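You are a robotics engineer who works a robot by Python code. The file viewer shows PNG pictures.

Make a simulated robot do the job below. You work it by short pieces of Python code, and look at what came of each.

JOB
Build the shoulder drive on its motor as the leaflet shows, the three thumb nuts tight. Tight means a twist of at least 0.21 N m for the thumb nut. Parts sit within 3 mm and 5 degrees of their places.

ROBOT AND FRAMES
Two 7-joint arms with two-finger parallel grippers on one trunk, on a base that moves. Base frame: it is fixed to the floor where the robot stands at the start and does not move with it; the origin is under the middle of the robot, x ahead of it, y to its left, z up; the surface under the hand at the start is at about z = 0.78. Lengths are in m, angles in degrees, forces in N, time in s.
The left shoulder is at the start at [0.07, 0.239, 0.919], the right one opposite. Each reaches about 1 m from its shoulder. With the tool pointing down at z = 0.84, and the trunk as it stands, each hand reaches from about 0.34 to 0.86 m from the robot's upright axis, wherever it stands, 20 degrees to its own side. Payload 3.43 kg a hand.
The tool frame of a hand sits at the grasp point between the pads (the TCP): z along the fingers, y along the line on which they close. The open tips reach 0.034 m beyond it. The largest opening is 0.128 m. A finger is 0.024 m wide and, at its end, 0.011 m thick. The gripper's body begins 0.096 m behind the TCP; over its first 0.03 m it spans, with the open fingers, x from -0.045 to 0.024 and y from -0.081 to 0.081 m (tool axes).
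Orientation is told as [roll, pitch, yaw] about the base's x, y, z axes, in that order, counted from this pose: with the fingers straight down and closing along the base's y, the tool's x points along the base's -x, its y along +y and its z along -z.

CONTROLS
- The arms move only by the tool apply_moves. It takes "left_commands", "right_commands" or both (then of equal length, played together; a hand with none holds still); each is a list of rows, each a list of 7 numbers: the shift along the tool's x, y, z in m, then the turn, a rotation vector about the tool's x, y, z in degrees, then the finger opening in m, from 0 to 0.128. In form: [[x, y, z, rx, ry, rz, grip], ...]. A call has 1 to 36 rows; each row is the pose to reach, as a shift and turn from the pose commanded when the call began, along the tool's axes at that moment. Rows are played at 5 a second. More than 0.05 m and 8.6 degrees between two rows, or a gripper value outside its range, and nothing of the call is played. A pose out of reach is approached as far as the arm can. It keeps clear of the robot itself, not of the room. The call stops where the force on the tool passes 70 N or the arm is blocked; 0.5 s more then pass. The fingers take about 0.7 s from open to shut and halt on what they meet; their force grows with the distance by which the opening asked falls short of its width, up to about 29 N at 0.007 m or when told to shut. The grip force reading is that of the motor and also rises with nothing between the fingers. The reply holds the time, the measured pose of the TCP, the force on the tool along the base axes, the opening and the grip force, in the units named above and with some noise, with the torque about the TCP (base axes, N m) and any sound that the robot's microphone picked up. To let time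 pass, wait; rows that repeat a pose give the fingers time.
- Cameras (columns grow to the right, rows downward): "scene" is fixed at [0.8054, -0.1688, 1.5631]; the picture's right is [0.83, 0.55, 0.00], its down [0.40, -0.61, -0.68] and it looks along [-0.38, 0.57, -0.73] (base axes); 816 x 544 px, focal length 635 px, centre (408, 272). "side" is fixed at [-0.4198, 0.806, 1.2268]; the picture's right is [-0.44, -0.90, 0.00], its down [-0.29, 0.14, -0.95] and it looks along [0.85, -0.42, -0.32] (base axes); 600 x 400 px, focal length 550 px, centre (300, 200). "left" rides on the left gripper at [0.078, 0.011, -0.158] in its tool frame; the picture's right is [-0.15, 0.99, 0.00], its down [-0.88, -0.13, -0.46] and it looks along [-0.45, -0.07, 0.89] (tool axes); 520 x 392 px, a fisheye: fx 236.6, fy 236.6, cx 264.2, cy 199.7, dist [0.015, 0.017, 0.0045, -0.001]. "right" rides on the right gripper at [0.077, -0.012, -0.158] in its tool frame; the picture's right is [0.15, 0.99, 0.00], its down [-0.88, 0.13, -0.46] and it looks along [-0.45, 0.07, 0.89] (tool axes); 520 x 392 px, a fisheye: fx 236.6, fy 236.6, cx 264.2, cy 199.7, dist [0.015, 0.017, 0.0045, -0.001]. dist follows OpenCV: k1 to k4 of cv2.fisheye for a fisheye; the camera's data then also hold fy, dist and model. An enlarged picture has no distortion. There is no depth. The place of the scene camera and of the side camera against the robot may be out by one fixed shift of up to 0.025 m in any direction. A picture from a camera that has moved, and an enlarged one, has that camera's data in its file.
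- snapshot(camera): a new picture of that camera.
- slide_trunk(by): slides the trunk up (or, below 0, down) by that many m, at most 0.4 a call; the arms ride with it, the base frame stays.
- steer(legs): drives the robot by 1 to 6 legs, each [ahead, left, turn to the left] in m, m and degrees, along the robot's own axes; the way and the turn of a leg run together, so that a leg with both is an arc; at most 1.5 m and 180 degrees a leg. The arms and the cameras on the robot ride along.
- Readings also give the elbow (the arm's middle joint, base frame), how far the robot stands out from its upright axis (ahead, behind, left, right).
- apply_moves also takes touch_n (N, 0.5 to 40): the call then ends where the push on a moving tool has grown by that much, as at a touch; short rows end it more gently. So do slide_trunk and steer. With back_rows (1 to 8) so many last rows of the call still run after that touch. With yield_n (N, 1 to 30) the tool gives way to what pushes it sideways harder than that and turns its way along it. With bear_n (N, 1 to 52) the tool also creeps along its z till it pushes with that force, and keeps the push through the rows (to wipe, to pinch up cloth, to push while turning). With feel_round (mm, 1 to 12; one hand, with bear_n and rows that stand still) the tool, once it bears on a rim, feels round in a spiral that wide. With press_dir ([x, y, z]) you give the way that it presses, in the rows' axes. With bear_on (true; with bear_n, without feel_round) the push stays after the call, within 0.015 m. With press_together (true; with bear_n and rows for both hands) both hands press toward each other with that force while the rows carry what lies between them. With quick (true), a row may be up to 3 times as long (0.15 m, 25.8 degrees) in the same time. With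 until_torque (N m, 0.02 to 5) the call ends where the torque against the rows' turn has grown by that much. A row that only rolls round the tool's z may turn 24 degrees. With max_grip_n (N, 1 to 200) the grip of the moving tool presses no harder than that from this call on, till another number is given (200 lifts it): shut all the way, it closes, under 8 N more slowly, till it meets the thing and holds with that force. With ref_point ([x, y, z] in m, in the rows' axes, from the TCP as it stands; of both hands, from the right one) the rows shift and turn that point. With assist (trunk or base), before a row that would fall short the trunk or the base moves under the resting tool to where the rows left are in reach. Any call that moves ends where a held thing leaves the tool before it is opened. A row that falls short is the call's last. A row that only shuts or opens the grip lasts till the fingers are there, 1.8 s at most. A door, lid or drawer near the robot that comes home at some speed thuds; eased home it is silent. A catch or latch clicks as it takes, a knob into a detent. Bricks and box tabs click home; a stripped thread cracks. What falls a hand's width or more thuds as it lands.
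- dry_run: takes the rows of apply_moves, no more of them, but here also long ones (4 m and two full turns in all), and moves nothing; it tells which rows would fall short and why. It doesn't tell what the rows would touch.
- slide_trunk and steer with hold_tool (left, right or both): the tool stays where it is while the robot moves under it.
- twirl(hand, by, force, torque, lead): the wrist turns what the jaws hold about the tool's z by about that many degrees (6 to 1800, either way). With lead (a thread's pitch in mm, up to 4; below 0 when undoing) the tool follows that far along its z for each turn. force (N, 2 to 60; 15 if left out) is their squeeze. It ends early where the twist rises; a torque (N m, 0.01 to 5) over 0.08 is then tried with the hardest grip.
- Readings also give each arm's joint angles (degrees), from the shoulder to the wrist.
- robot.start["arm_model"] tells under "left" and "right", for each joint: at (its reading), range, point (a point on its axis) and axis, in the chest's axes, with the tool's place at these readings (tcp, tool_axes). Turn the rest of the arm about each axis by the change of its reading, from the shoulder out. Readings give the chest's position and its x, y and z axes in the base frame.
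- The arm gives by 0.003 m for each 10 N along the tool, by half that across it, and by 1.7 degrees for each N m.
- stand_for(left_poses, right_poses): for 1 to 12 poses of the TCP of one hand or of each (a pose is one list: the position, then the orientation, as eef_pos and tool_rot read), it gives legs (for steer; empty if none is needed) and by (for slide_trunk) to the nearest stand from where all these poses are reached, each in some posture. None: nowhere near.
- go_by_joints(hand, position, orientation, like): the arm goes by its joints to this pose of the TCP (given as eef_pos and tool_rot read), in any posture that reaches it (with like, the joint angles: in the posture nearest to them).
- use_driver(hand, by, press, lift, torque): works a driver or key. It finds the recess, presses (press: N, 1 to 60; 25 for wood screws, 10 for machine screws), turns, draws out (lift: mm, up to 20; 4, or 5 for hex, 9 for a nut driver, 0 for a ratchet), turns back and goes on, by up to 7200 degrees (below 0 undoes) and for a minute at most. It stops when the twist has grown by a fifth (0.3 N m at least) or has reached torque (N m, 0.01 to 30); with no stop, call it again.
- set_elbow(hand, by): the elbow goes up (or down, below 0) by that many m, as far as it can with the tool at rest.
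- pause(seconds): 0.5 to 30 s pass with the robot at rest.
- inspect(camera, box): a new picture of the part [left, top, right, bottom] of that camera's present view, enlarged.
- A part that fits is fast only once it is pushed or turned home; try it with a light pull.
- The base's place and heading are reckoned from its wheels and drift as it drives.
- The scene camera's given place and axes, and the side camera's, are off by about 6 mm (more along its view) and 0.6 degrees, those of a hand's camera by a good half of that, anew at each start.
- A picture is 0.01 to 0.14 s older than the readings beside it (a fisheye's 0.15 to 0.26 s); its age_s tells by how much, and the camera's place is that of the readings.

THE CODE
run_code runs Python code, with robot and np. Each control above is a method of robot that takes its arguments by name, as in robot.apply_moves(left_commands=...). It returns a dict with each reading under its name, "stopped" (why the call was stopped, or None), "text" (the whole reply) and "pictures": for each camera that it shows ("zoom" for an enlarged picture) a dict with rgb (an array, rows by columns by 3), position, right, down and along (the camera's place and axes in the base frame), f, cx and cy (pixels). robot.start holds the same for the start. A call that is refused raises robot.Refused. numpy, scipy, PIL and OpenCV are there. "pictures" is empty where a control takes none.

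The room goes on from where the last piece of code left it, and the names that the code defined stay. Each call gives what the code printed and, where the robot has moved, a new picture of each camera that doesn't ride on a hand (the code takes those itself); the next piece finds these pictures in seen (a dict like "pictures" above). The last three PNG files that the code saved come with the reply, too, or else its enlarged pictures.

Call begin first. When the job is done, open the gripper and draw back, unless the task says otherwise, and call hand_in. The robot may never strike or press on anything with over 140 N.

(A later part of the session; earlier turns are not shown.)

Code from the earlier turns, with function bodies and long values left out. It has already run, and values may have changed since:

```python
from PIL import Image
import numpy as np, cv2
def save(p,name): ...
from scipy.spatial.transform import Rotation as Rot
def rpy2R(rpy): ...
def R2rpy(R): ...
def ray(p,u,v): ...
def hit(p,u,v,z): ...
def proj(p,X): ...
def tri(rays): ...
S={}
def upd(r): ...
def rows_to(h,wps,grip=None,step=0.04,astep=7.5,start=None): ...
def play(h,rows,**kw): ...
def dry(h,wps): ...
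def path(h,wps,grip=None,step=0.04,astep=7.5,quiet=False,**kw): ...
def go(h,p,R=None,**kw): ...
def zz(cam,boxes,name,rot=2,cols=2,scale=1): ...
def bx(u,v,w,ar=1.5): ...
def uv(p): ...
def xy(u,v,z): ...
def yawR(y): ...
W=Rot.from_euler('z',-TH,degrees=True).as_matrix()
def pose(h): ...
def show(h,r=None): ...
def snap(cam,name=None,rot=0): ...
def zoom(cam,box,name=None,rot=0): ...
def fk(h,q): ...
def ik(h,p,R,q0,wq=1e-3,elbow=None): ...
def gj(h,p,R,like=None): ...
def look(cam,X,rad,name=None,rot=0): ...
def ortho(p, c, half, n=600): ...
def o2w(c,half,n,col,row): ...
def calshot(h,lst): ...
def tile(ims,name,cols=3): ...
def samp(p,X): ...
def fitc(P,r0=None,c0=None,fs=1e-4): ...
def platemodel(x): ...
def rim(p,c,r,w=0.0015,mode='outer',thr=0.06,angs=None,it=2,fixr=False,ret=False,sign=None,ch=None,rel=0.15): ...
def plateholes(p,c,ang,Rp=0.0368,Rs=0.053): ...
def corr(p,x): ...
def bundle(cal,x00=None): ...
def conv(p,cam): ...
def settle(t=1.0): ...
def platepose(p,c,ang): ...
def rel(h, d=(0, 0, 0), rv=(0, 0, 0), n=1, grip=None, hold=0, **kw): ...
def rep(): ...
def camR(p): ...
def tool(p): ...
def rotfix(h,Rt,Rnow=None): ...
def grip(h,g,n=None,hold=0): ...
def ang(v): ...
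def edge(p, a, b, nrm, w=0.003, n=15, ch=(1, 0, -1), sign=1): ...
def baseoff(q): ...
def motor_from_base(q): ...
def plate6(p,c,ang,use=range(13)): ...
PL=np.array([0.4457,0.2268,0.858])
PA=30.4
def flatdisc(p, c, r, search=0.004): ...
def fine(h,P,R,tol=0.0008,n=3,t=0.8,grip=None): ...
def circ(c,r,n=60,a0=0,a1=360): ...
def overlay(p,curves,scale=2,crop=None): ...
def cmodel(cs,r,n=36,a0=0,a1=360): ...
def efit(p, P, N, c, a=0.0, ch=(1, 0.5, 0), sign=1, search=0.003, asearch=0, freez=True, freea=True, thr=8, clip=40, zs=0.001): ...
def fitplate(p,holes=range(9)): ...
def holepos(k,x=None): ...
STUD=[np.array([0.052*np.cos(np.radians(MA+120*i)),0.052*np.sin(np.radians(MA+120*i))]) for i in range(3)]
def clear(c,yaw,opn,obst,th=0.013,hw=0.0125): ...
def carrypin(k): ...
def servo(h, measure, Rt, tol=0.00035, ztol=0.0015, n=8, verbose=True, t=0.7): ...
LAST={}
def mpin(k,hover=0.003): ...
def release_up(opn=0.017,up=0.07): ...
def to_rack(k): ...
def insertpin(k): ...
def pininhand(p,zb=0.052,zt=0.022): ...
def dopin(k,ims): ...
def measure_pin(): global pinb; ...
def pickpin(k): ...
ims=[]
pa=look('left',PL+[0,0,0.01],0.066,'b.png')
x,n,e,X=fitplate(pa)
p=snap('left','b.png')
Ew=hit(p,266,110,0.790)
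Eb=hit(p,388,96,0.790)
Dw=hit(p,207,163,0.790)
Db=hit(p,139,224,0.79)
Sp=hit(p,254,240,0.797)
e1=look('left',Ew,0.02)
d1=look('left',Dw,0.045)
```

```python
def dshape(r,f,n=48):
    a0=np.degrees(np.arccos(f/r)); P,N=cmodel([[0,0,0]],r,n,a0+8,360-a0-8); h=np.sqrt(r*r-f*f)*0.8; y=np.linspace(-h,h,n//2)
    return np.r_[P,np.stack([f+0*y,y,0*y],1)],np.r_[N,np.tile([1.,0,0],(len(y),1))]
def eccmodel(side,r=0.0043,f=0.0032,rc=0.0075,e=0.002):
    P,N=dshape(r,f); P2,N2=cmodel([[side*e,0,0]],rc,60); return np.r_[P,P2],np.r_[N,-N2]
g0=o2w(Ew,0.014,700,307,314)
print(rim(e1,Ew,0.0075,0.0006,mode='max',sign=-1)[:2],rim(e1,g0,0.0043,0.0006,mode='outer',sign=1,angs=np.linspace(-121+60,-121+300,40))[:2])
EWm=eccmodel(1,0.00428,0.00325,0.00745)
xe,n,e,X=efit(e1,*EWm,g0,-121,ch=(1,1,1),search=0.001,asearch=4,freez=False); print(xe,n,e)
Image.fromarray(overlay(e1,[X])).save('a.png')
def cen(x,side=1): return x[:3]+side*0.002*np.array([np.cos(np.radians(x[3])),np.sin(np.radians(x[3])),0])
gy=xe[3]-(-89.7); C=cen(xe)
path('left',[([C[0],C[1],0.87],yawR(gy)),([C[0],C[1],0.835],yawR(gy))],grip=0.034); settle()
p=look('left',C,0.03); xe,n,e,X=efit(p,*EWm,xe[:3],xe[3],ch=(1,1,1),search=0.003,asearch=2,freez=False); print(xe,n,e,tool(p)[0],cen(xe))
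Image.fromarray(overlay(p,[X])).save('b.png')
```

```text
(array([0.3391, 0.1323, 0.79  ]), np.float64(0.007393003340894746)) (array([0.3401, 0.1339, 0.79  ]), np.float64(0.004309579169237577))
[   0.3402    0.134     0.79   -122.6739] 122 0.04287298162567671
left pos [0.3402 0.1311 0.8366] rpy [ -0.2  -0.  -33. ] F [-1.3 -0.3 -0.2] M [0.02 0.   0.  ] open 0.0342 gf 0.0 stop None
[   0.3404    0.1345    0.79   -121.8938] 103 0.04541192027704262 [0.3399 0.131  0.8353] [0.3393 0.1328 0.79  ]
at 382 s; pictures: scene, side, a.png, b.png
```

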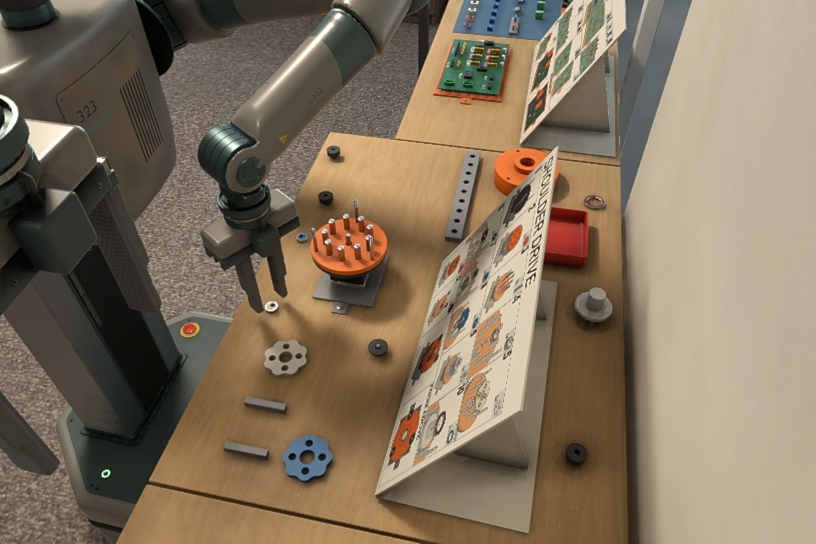

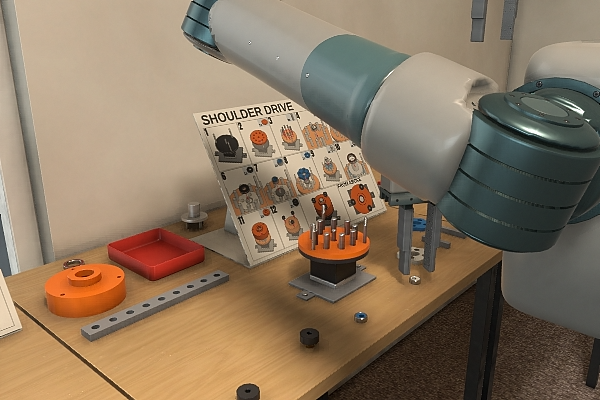

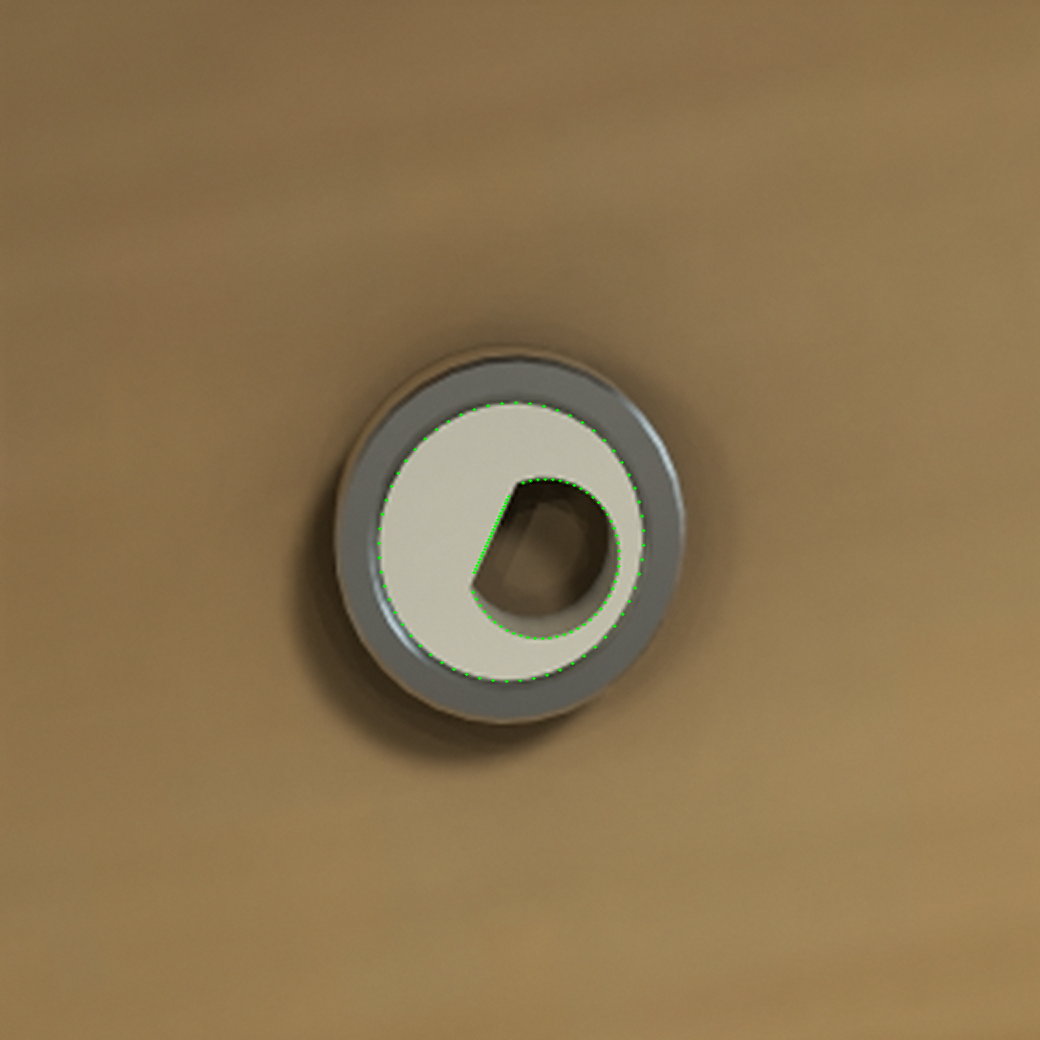

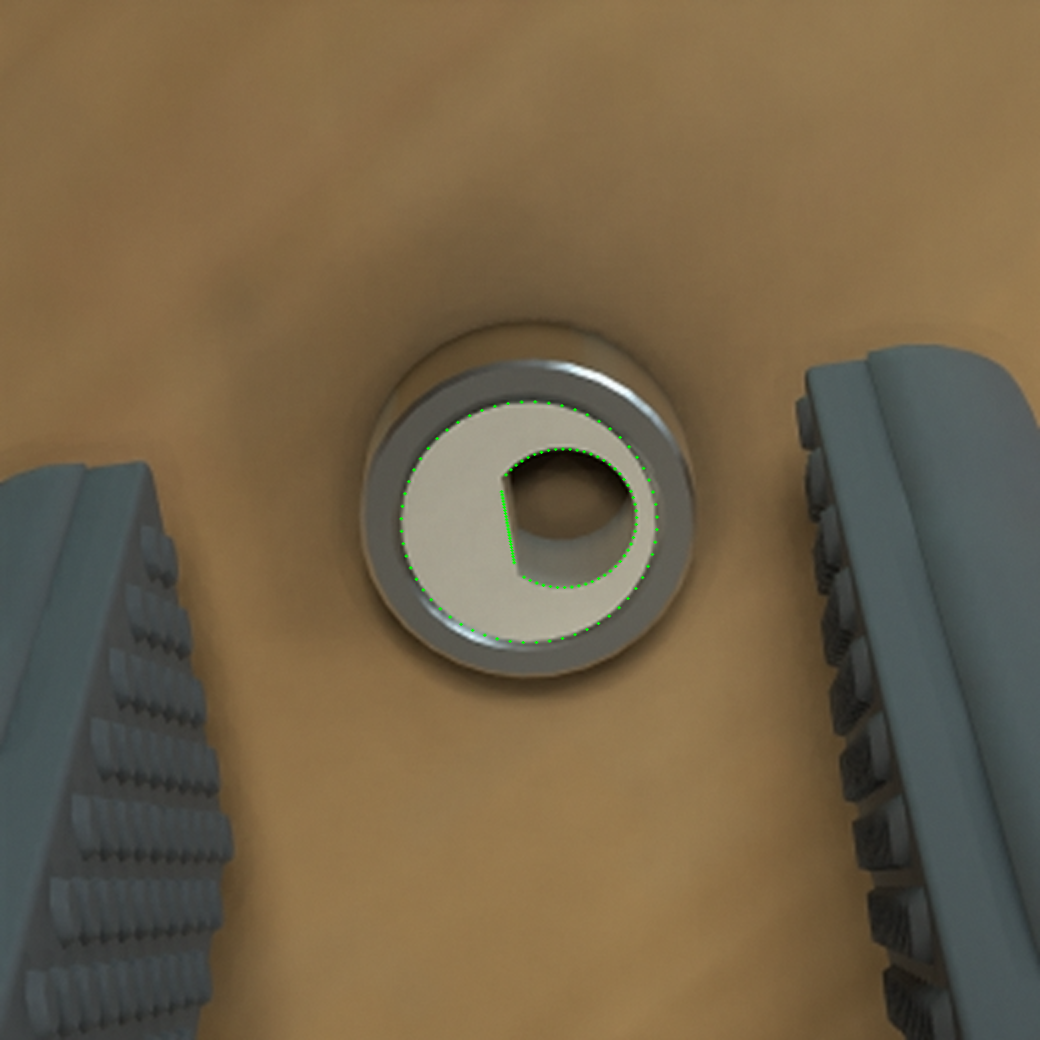

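```python
def down_to_table(C,R,z0=0.822,up=0.001):
    t,_=pose('left'); r=rel('left',[C[0]-t[0],C[1]-t[1],z0-t[2]],rotfix('left',R)*0.7,n=3,touch_n=4); assert not r['stopped'],r['stopped']; settle(0.5)
    fine('left',[C[0],C[1],z0],R,n=2,tol=0.001,t=0.5)
    r=rel('left',(0,0,-0.011),n=8,touch_n=3); show('left'); zt=pose('left')[0][2]
    if up: rel('left',(0,0,up)); 
    settle(0.5); show('left'); return zt
C=cen(xe); zt=down_to_table(C,yawR(-32.5))
p=look('left',C,0.03); x0,n,e,X=efit(p,*EWm,xe[:3],xe[3],ch=(1,1,1),search=0.003,asearch=2,freez=False); t,R=tool(p); print(x0,n,R.T@(cen(x0)-t))
grip('left',0.0,20,hold=1); zg=pose('left')[0][2]
rel('left',(0,0,0.025),n=4); settle(); show('left')
ztop=zg-zt+0.034-0.008; print(zt,zg,ztop)
t,R=pose('left'); p=look('left',t+R@[0,0,ztop],0.02); t,R=tool(p)
x1,n,e,X=efit(p,*EWm,t+R@[0,0.002,ztop],xe[3],ch=(1,1,1),search=0.003,asearch=6,freez=False); print(x1,n,e,R.T@(x1[:3]-t),x1[3]-R2rpy(R)[2])
Image.fromarray(overlay(p,[X])).save('a.png'); look('scene',t+R@[0,0,ztop],0.03,'b.png');
```

```text
left pos [0.3381 0.1343 0.814 ] rpy [  0.   -0.1 -32.4] F [ 0.4  0.1 -0.3] M [ 0.01 -0.   -0.01] open 0.0342 gf 0.0 stop stopped in row 8 (left hand): the force on the tool changed by as much as was asked; the commanded pose now lies on the row's line, as far along as the tool got
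left pos [0.3387 0.1345 0.8143] rpy [  0.   -0.1 -32.4] F [ 0.6 -0.3  0.2] M [ 0.04 -0.01  0.  ] open 0.0342 gf 0.1 stop None
[   0.3411    0.1361    0.79   -122.7065] 117 [-0.0009  0.0005  0.0251]
left pos [0.3387 0.1342 0.8151] rpy [  0.1   0.3 -32.8] F [-0.4 -0.1 -0.1] M [0.03 0.01 0.01] open 0.0188 gf 17.5 stop None
left pos [0.3382 0.1349 0.8403] rpy [  0.1   0.3 -32.8] F [-0.2  0.3 -0.3] M [0.   0.01 0.  ] open 0.019 gf 16.8 stop None
0.814 0.8151 0.027100000000000103
[   0.3407    0.1351    0.8129 -120.5212] 101 0.04424186418398391 [-0.0025  0.0019  0.0271] -87.73551977897026
at 393 s; pictures: scene, side, a.png, b.png
```

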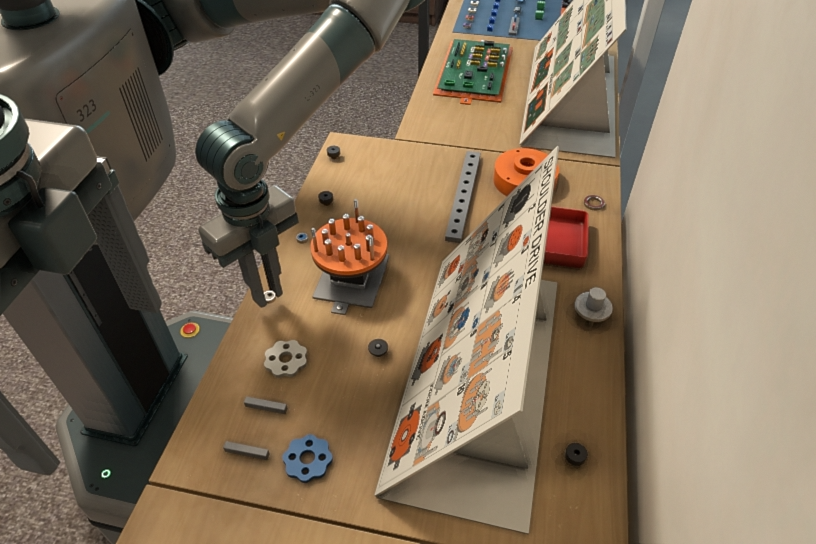

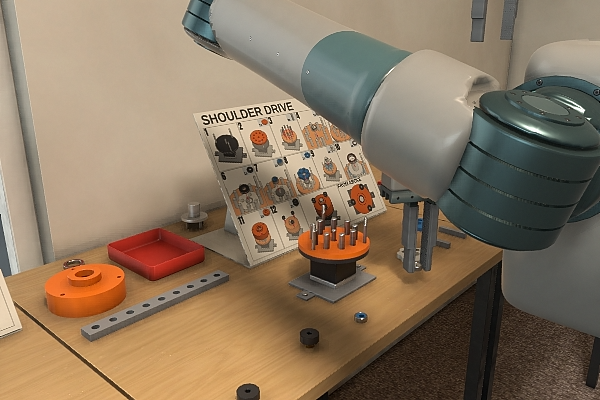

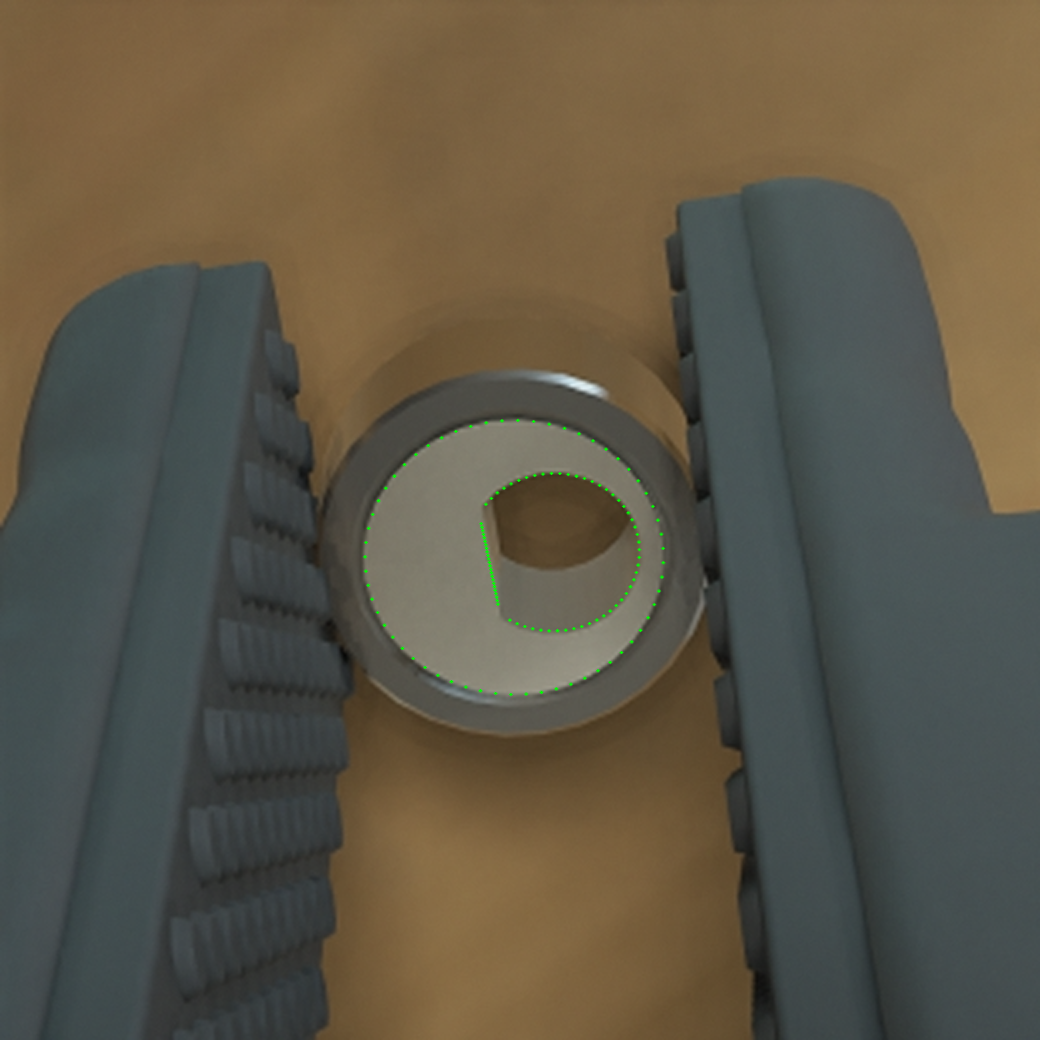

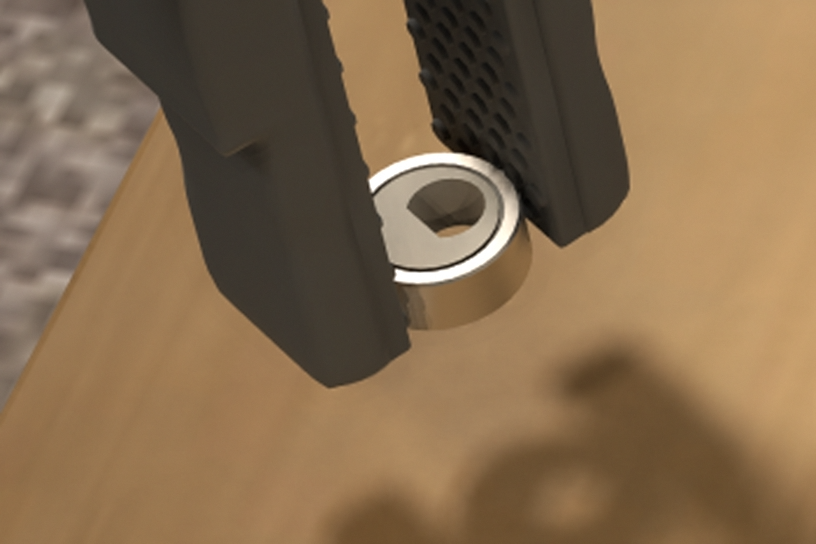

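```python
heldP=R.T@(x1[:3]-t); heldA=x1[3]-R2rpy(R)[2]
xpa,n,e,X=fitplate(pa)
for dz in (0.017,0.018,0.019):
    P,N=dshape(0.003,0.002); xs,n,e,X=efit(pa,P,N,xpa[:3]+[0,0,dz],-89.7,ch=(1,1,1),sign=1,search=0.0007,freez=False,thr=3); print(dz,(xs[:3]-xpa[:3])*1e3,xs[3],n,e)
for i,s in enumerate(STUD):
    for dz in (0.044,0.045): 
        c_,r_,e_=rim(pa,xpa[:3]+[s[0],s[1],dz],0.002,0.001,mode='inner',thr=0.1); print(i,dz,((c_-xpa[:3])[:2]-s)*1e3,r_,e_)
def carry(target_xy,Rt,zhover,hp,zs=0.97):
    p0,R0_=pose('left'); P=np.r_[target_xy,zhover]-Rt@hp
    path('left',[([p0[0],p0[1],zs],R0_),([P[0],P[1],zs],Rt),(P,Rt)],step=0.03,quiet=True); settle(0.8); show('left')
Rt=yawR(-89.7-heldA)
carry(PL[:2],Rt,0.876+0.008+0.016,heldP)
p=look('left',PL+[0,0,0.01],0.062); x,n,e,X=fitplate(p); print(x,n,e)
Image.fromarray(overlay(p,[X])).save('a.png')
t,R=tool(p); q=look('left',t+R@(heldP+[0,0,0.01]),0.02,'b.png')
```

```text
0.017 [ 0.6774  0.6996 17.    ] -88.64806113769806 35 0.09820643911867263
0.018 [ 0.4388  0.7515 18.    ] -88.61625281761798 36 0.09042817847444885
0.019 [-0.389 -0.083 19.   ] -90.72038394336715 36 0.07628689949573786
0 0.044 [-0.0513  0.885 ] 0.0021578156257180277 8.291459582559666e-05
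0 0.045 [-0.2363  0.7182] 0.00217318331274488 9.197449755083721e-05
1 0.044 [-0.2446 -0.2658] 0.002003052439029992 9.03410894033418e-06
1 0.045 [-0.2641 -0.0991] 0.001995197664971303 4.892168293165909e-06
2 0.044 [0.5605 0.073 ] 0.00196504688538158 4.021130486631889e-05
2 0.045 [0.1313 0.2288] 0.0019572733235078995 4.725690144816619e-05
left pos [0.4431 0.2239 0.9278] rpy [ 0.2 -0.1 -1.7] F [ 0.6 -0.2  0.3] M [ 0.02  0.06 -0.03] open 0.019 gf 17.9 stop None
[ 0.4461  0.2272  0.8595 30.3586] 160 0.04209543052138968
at 397 s; pictures: scene, side, a.png, b.png
```

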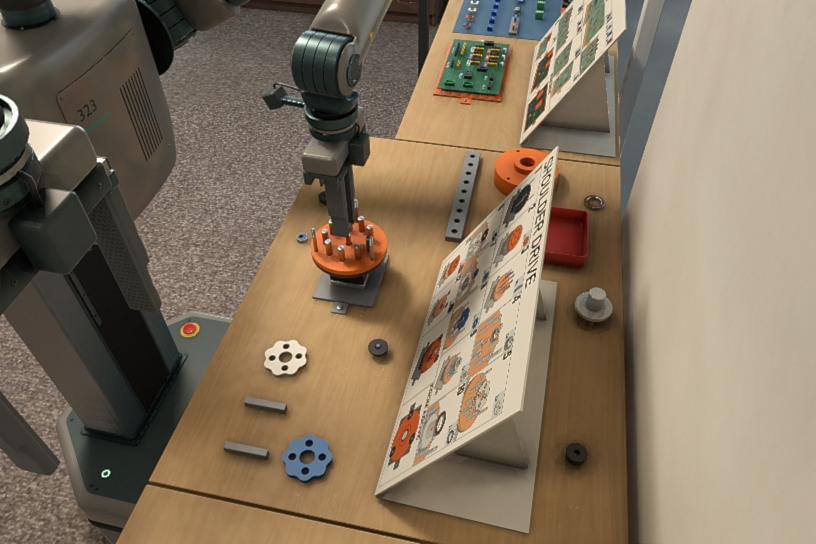

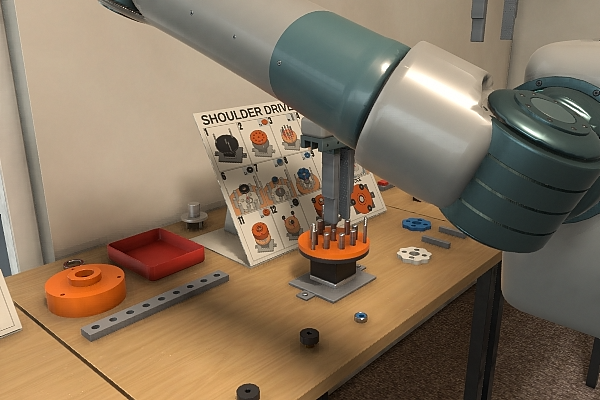

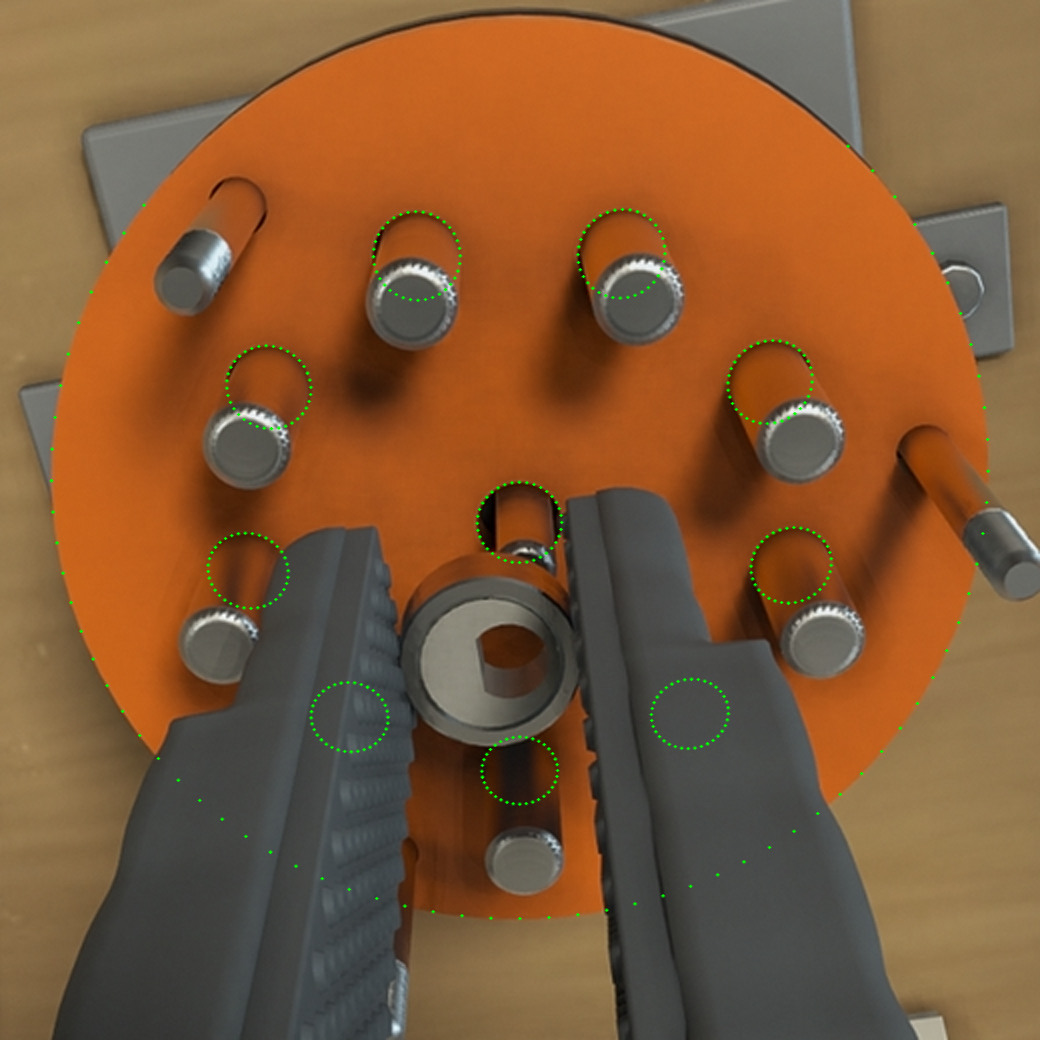

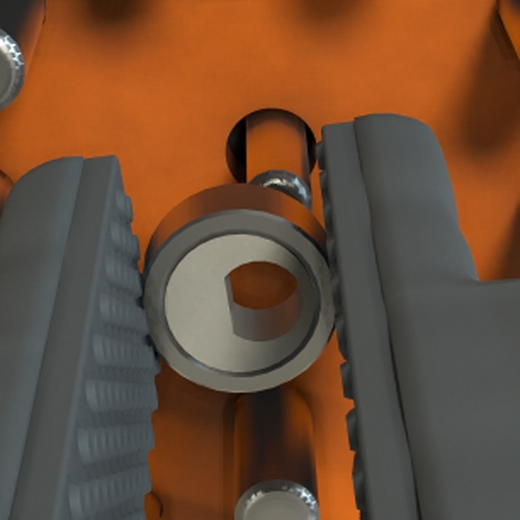

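```python
SO=np.array([-0.0001,0.0001,0])
def mheld(tgt,zb,yaw=None,fit=fitplate,rad=0.062):
    # tgt: xy offset from the plate's centre; zb: wanted height of the held point over the plate
    def f():
        p=look('left',PL+[0,0,0.008],rad); x,n,e,X=fit(p); t,R=tool(p); LAST.update(p=p,x=x,X=X,n=n)
        assert n>45,n
        B=t+R@heldP
        return x[:3]+[tgt[0],tgt[1],zb]-B,R,(None if yaw is None else yaw+(x[3]-PA)-(R2rpy(R)[2]+heldA))
    return f
ok,d=servo('left',mheld(SO,0.0185+0.008+0.0025,-89.7),Rt)
r=rel('left',(0,0,-0.012),n=10,touch_n=3); show('left'); settle(0.5)
print(mheld(SO,0.008,-89.7)())
t,R=pose('left'); look('left',t+R@heldP,0.02,'a.png'); look('side',PL+[0,0,0.02],0.04,'b.png');
```

```text
err [ -0.18   2.09 -14.13] -0.28 [ 0.1 -0.2 -1.7]
  err [-0.24 -0.26 -1.15] -0.29 [ 0.  -0.2 -1.7]
  err [-0.   -0.11 -0.19] -0.31 [ 0.  -0.1 -1.7]
left pos [0.4421 0.2247 0.9025] rpy [ 0.2 -0.1 -1.7] F [ 1.3  0.8 -1.3] M [ 0.    0.01 -0.01] open 0.019 gf 17.4 stop None
(array([ 0.0004, -0.0005, -0.0089]), array([[-0.9996,  0.0287,  0.0019],
       [ 0.0287,  0.9996,  0.0012],
       [-0.0019,  0.0012, -1.    ]]), np.float64(-0.3044326572589995))
at 402 s; pictures: scene, side, a.png, b.png
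```

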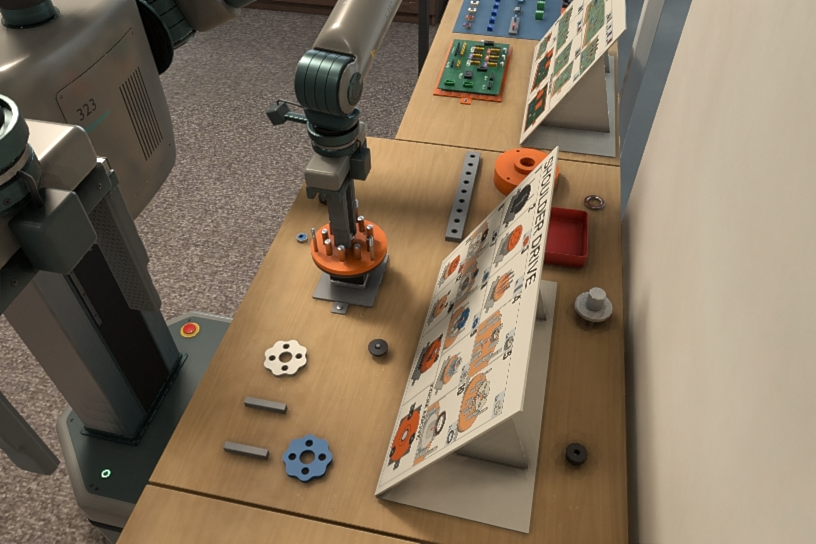

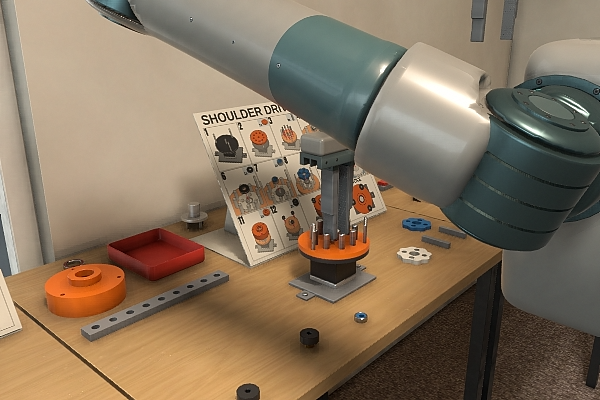

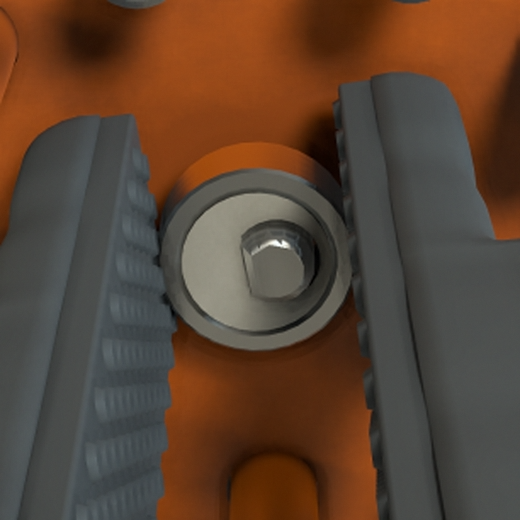

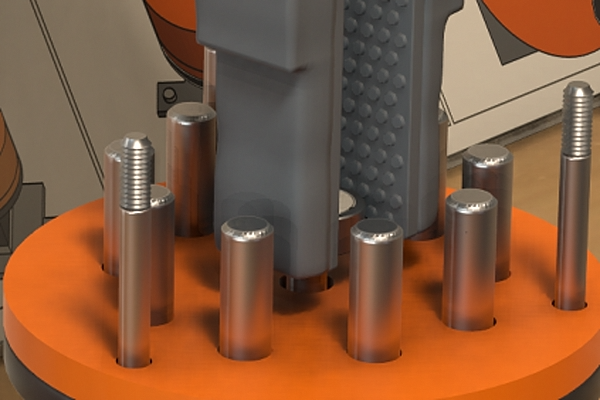

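```python
r=rel('left',(0,0,-0.013),n=10,touch_n=5); show('left'); settle(0.5)
d=mheld(SO,0.008,-89.7)()[0]; print(d*1e3)
assert abs(d[2])<0.0015
release_up(0.025,0.07); go('left',[0.465,0.227,0.96],yawR(0),grip=0.1); settle()
pb=look('left',PL+[0,0,0.01],0.062,'a.png'); xpb,n,e,X=fitplate(pb); print(xpb,n)
xe,n,e,X=efit(pb,*EWm,xpb[:3]+[0,0,0.008],-89.7,ch=(1,1,1),search=0.001,asearch=4,freez=False); print((xe[:3]-xpb[:3])*1e3,xe[3],n,(cen(xe)-xpb[:3])*1e3)
look('side',PL+[0,0,0.01],0.04,'b.png');
```

```text
left pos [0.4426 0.2265 0.8924] rpy [ 0.1  0.  -1.7] F [-2.5 -0.9 -0.2] M [-0.    0.1  -0.03] open 0.019 gf 17.3 stop stopped in row 10 (left hand): the force on the tool changed by as much as was asked; the commanded pose now lies on the row's line, as far along as the tool got
[-0.088  -0.2527  0.1752]
left pos [0.444  0.2247 0.893 ] rpy [ 0.2 -0.4 -1.8] F [ 0.   0.3 -0.1] M [0.01 0.01 0.02] open 0.0249 gf 0.2 stop None
left pos [0.4652 0.2273 0.9618] rpy [-0.2  0.  -0.2] F [ 0.  -0.4  0.5] M [ 0.03 -0.01 -0.02] open 0.0994 gf 0.1 stop None
[ 0.4457  0.2273  0.857  30.3959] 212
[-0.0204  0.3923  8.    ] -92.64472884943152 89 [-0.1127 -1.6056  8.    ]
at 410 s; pictures: scene, side, a.png, b.png
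```

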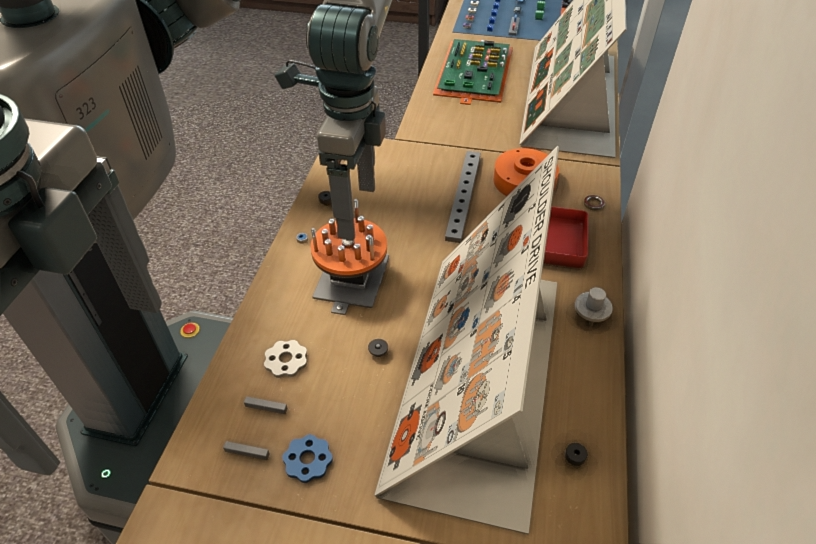

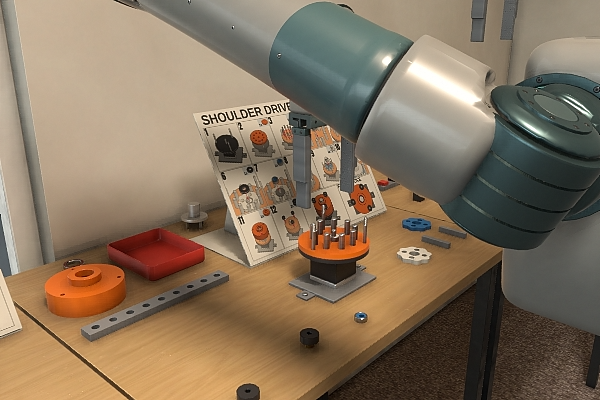

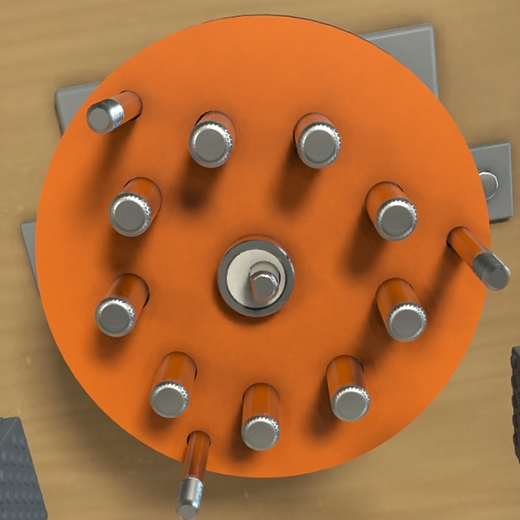

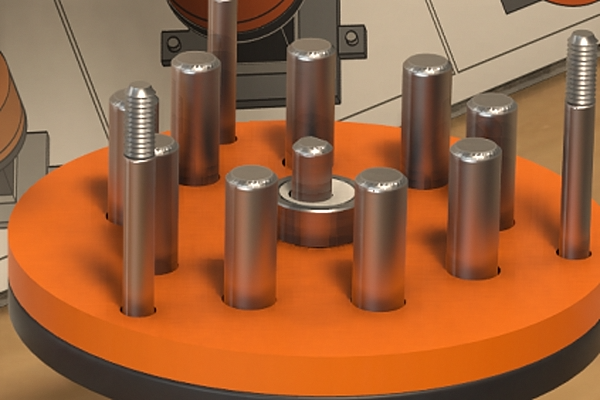

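```python
path('left',[([0.44,0.10,0.96],yawR(0)),([0.43,0.04,0.89],yawR(0))],grip=0.11); settle(); print(S['left_joint angles'],W@S['left_elbow'])
d1=look('left',Dw,0.042); Dw[2]=0.789
c_,r_,e_=rim(d1,Dw,0.0103,0.004,mode='outer',sign=1,it=3,thr=0.1); print(c_,r_,e_); Dw=c_
Image.fromarray(ortho(d1,Dw,0.04,800)).save('a.png')
snap('left','b.png');
```

```text
left pos [0.4301 0.0394 0.8884] rpy [-0.   0.1  0.4] F [ 0.6  0.7 -0.1] M [-0.04  0.01  0.  ] open 0.1097 gf 0.1 stop None
[111.1, -8.4, -105.9, 100.5, 108.3, -68.3, 102.9] [0.4629 0.3578 1.2415]
[0.3964 0.0445 0.789 ] 0.01032253227306373 6.165098195749959e-06
at 413 s; pictures: scene, side, a.png, b.png
```

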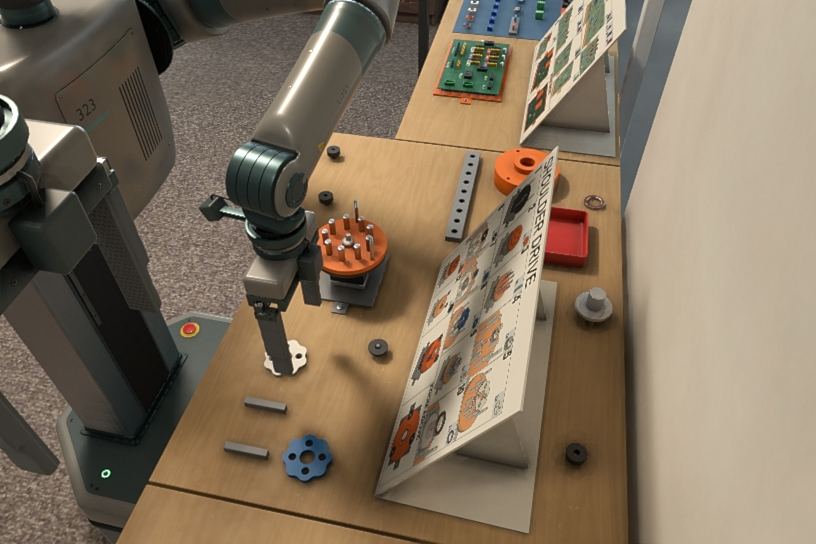

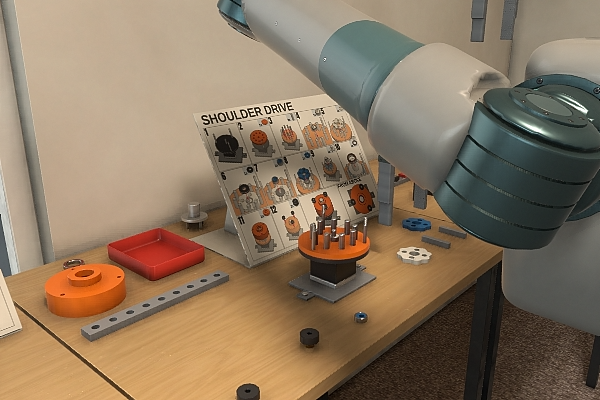

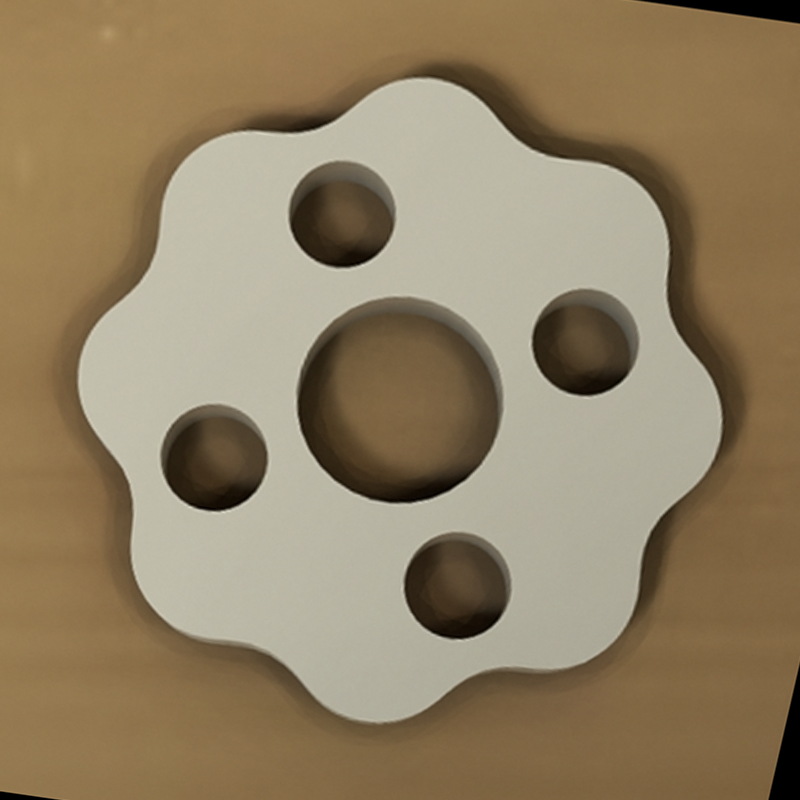

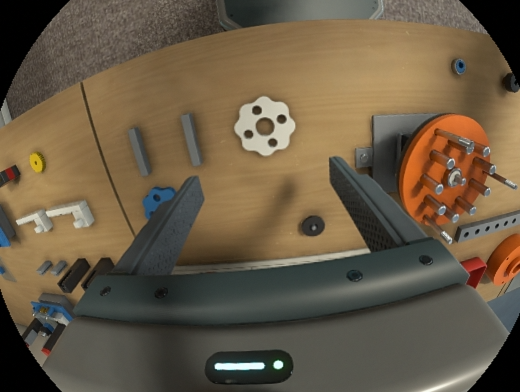

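```python
def cyc(off=0.0057,n=160,ph=0.):
    t=np.linspace(0,2*np.pi,n,endpoint=False); R_,e_,N_=0.036,0.002,9
    c=np.stack([R_*np.cos(t)-e_*np.cos(N_*t),R_*np.sin(t)-e_*np.sin(N_*t)],1); d=np.stack([-R_*np.sin(t)+e_*N_*np.sin(N_*t),R_*np.cos(t)-e_*N_*np.cos(N_*t)],1)
    nn=np.stack([d[:,1],-d[:,0]],1); nn/=np.linalg.norm(nn,axis=1)[:,None]
    Rz=Rot.from_euler('z',ph,degrees=True).as_matrix()
    return np.c_[c-off*nn,0*t]@Rz.T,np.c_[nn,0*t]@Rz.T
def discmodel(ph,outline=True,Rh=0.0195):
    P,N=cmodel([[Rh,0,0],[0,Rh,0],[-Rh,0,0],[0,-Rh,0]],0.0053); P2,N2=cmodel([[0,0,0]],0.0103,60); P3,N3=cyc(ph=ph)
    return (np.r_[P,P2,P3],np.r_[N,N2,-N3]) if outline else (np.r_[P,P2],np.r_[N,N2])
DWm=discmodel(0)
xd,n,e,X=efit(d1,*DWm,Dw,17.3,ch=(0,1,2),search=0.001,asearch=2); print(xd,n,e)
ims=[overlay(d1,[X],1)]
Rg=yawR(xd[3]); C=xd[:3]
path('left',[([C[0],C[1],0.87],Rg),([C[0],C[1],0.835],Rg)],grip=0.078); settle(); print(S['left_joint angles'])
def mdisc(model,ch,zrel):
    def f():
        global xd
        p=look('left',xd[:3],0.042); xd,n,e,X=efit(p,*model,xd[:3],xd[3],ch=ch,search=0.003,asearch=1); t,R=tool(p); LAST.update(p=p,X=X,n=n); assert n>120,n
        return xd[:3]-(t+R@[0,0,zrel]),R,xd[3]-R2rpy(R)[2]
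    return f
# the disc's top 4 mm above the tips
ok,d=servo('left',mdisc(DWm,(0,1,2),0.0343-0.004),Rg,tol=0.001,ztol=0.0006,n=7); show('left'); print(xd)
ims.append(overlay(LAST['p'],[LAST['X']],1)); ims.append(look('scene',xd[:3],0.05)['rgb']); tile(ims,'a.png',2)
```

```text
[ 0.3963  0.0445  0.7895 17.2545] 348 0.03859432208694941
left pos [0.3953 0.045  0.8348] rpy [ 0.1  0.2 16.9] F [-0.8  0.1  0.1] M [ 0.02 -0.04  0.01] open 0.0776 gf 0.0 stop None
[110.4, -11.6, -111.8, 105.8, 104.2, -60.6, 127.0]
  err [  1.9   -0.09 -15.22] 0.22 [ 0.1  0.1 17. ]
  err [-0.31 -0.66 -2.08] 0.24 [ 0.1  0.1 17. ]
  err [ 0.47 -0.49  0.09] 0.21 [ 0.2 -0.  17. ]
left pos [0.3956 0.0444 0.8184] rpy [ 0.1  0.2 16.9] F [-0.6  0.7 -0.5] M [0.01 0.02 0.01] open 0.0776 gf 0.1 stop None
[ 0.3969  0.0438  0.788  17.2037]
at 419 s; pictures: scene, side, a.png
```

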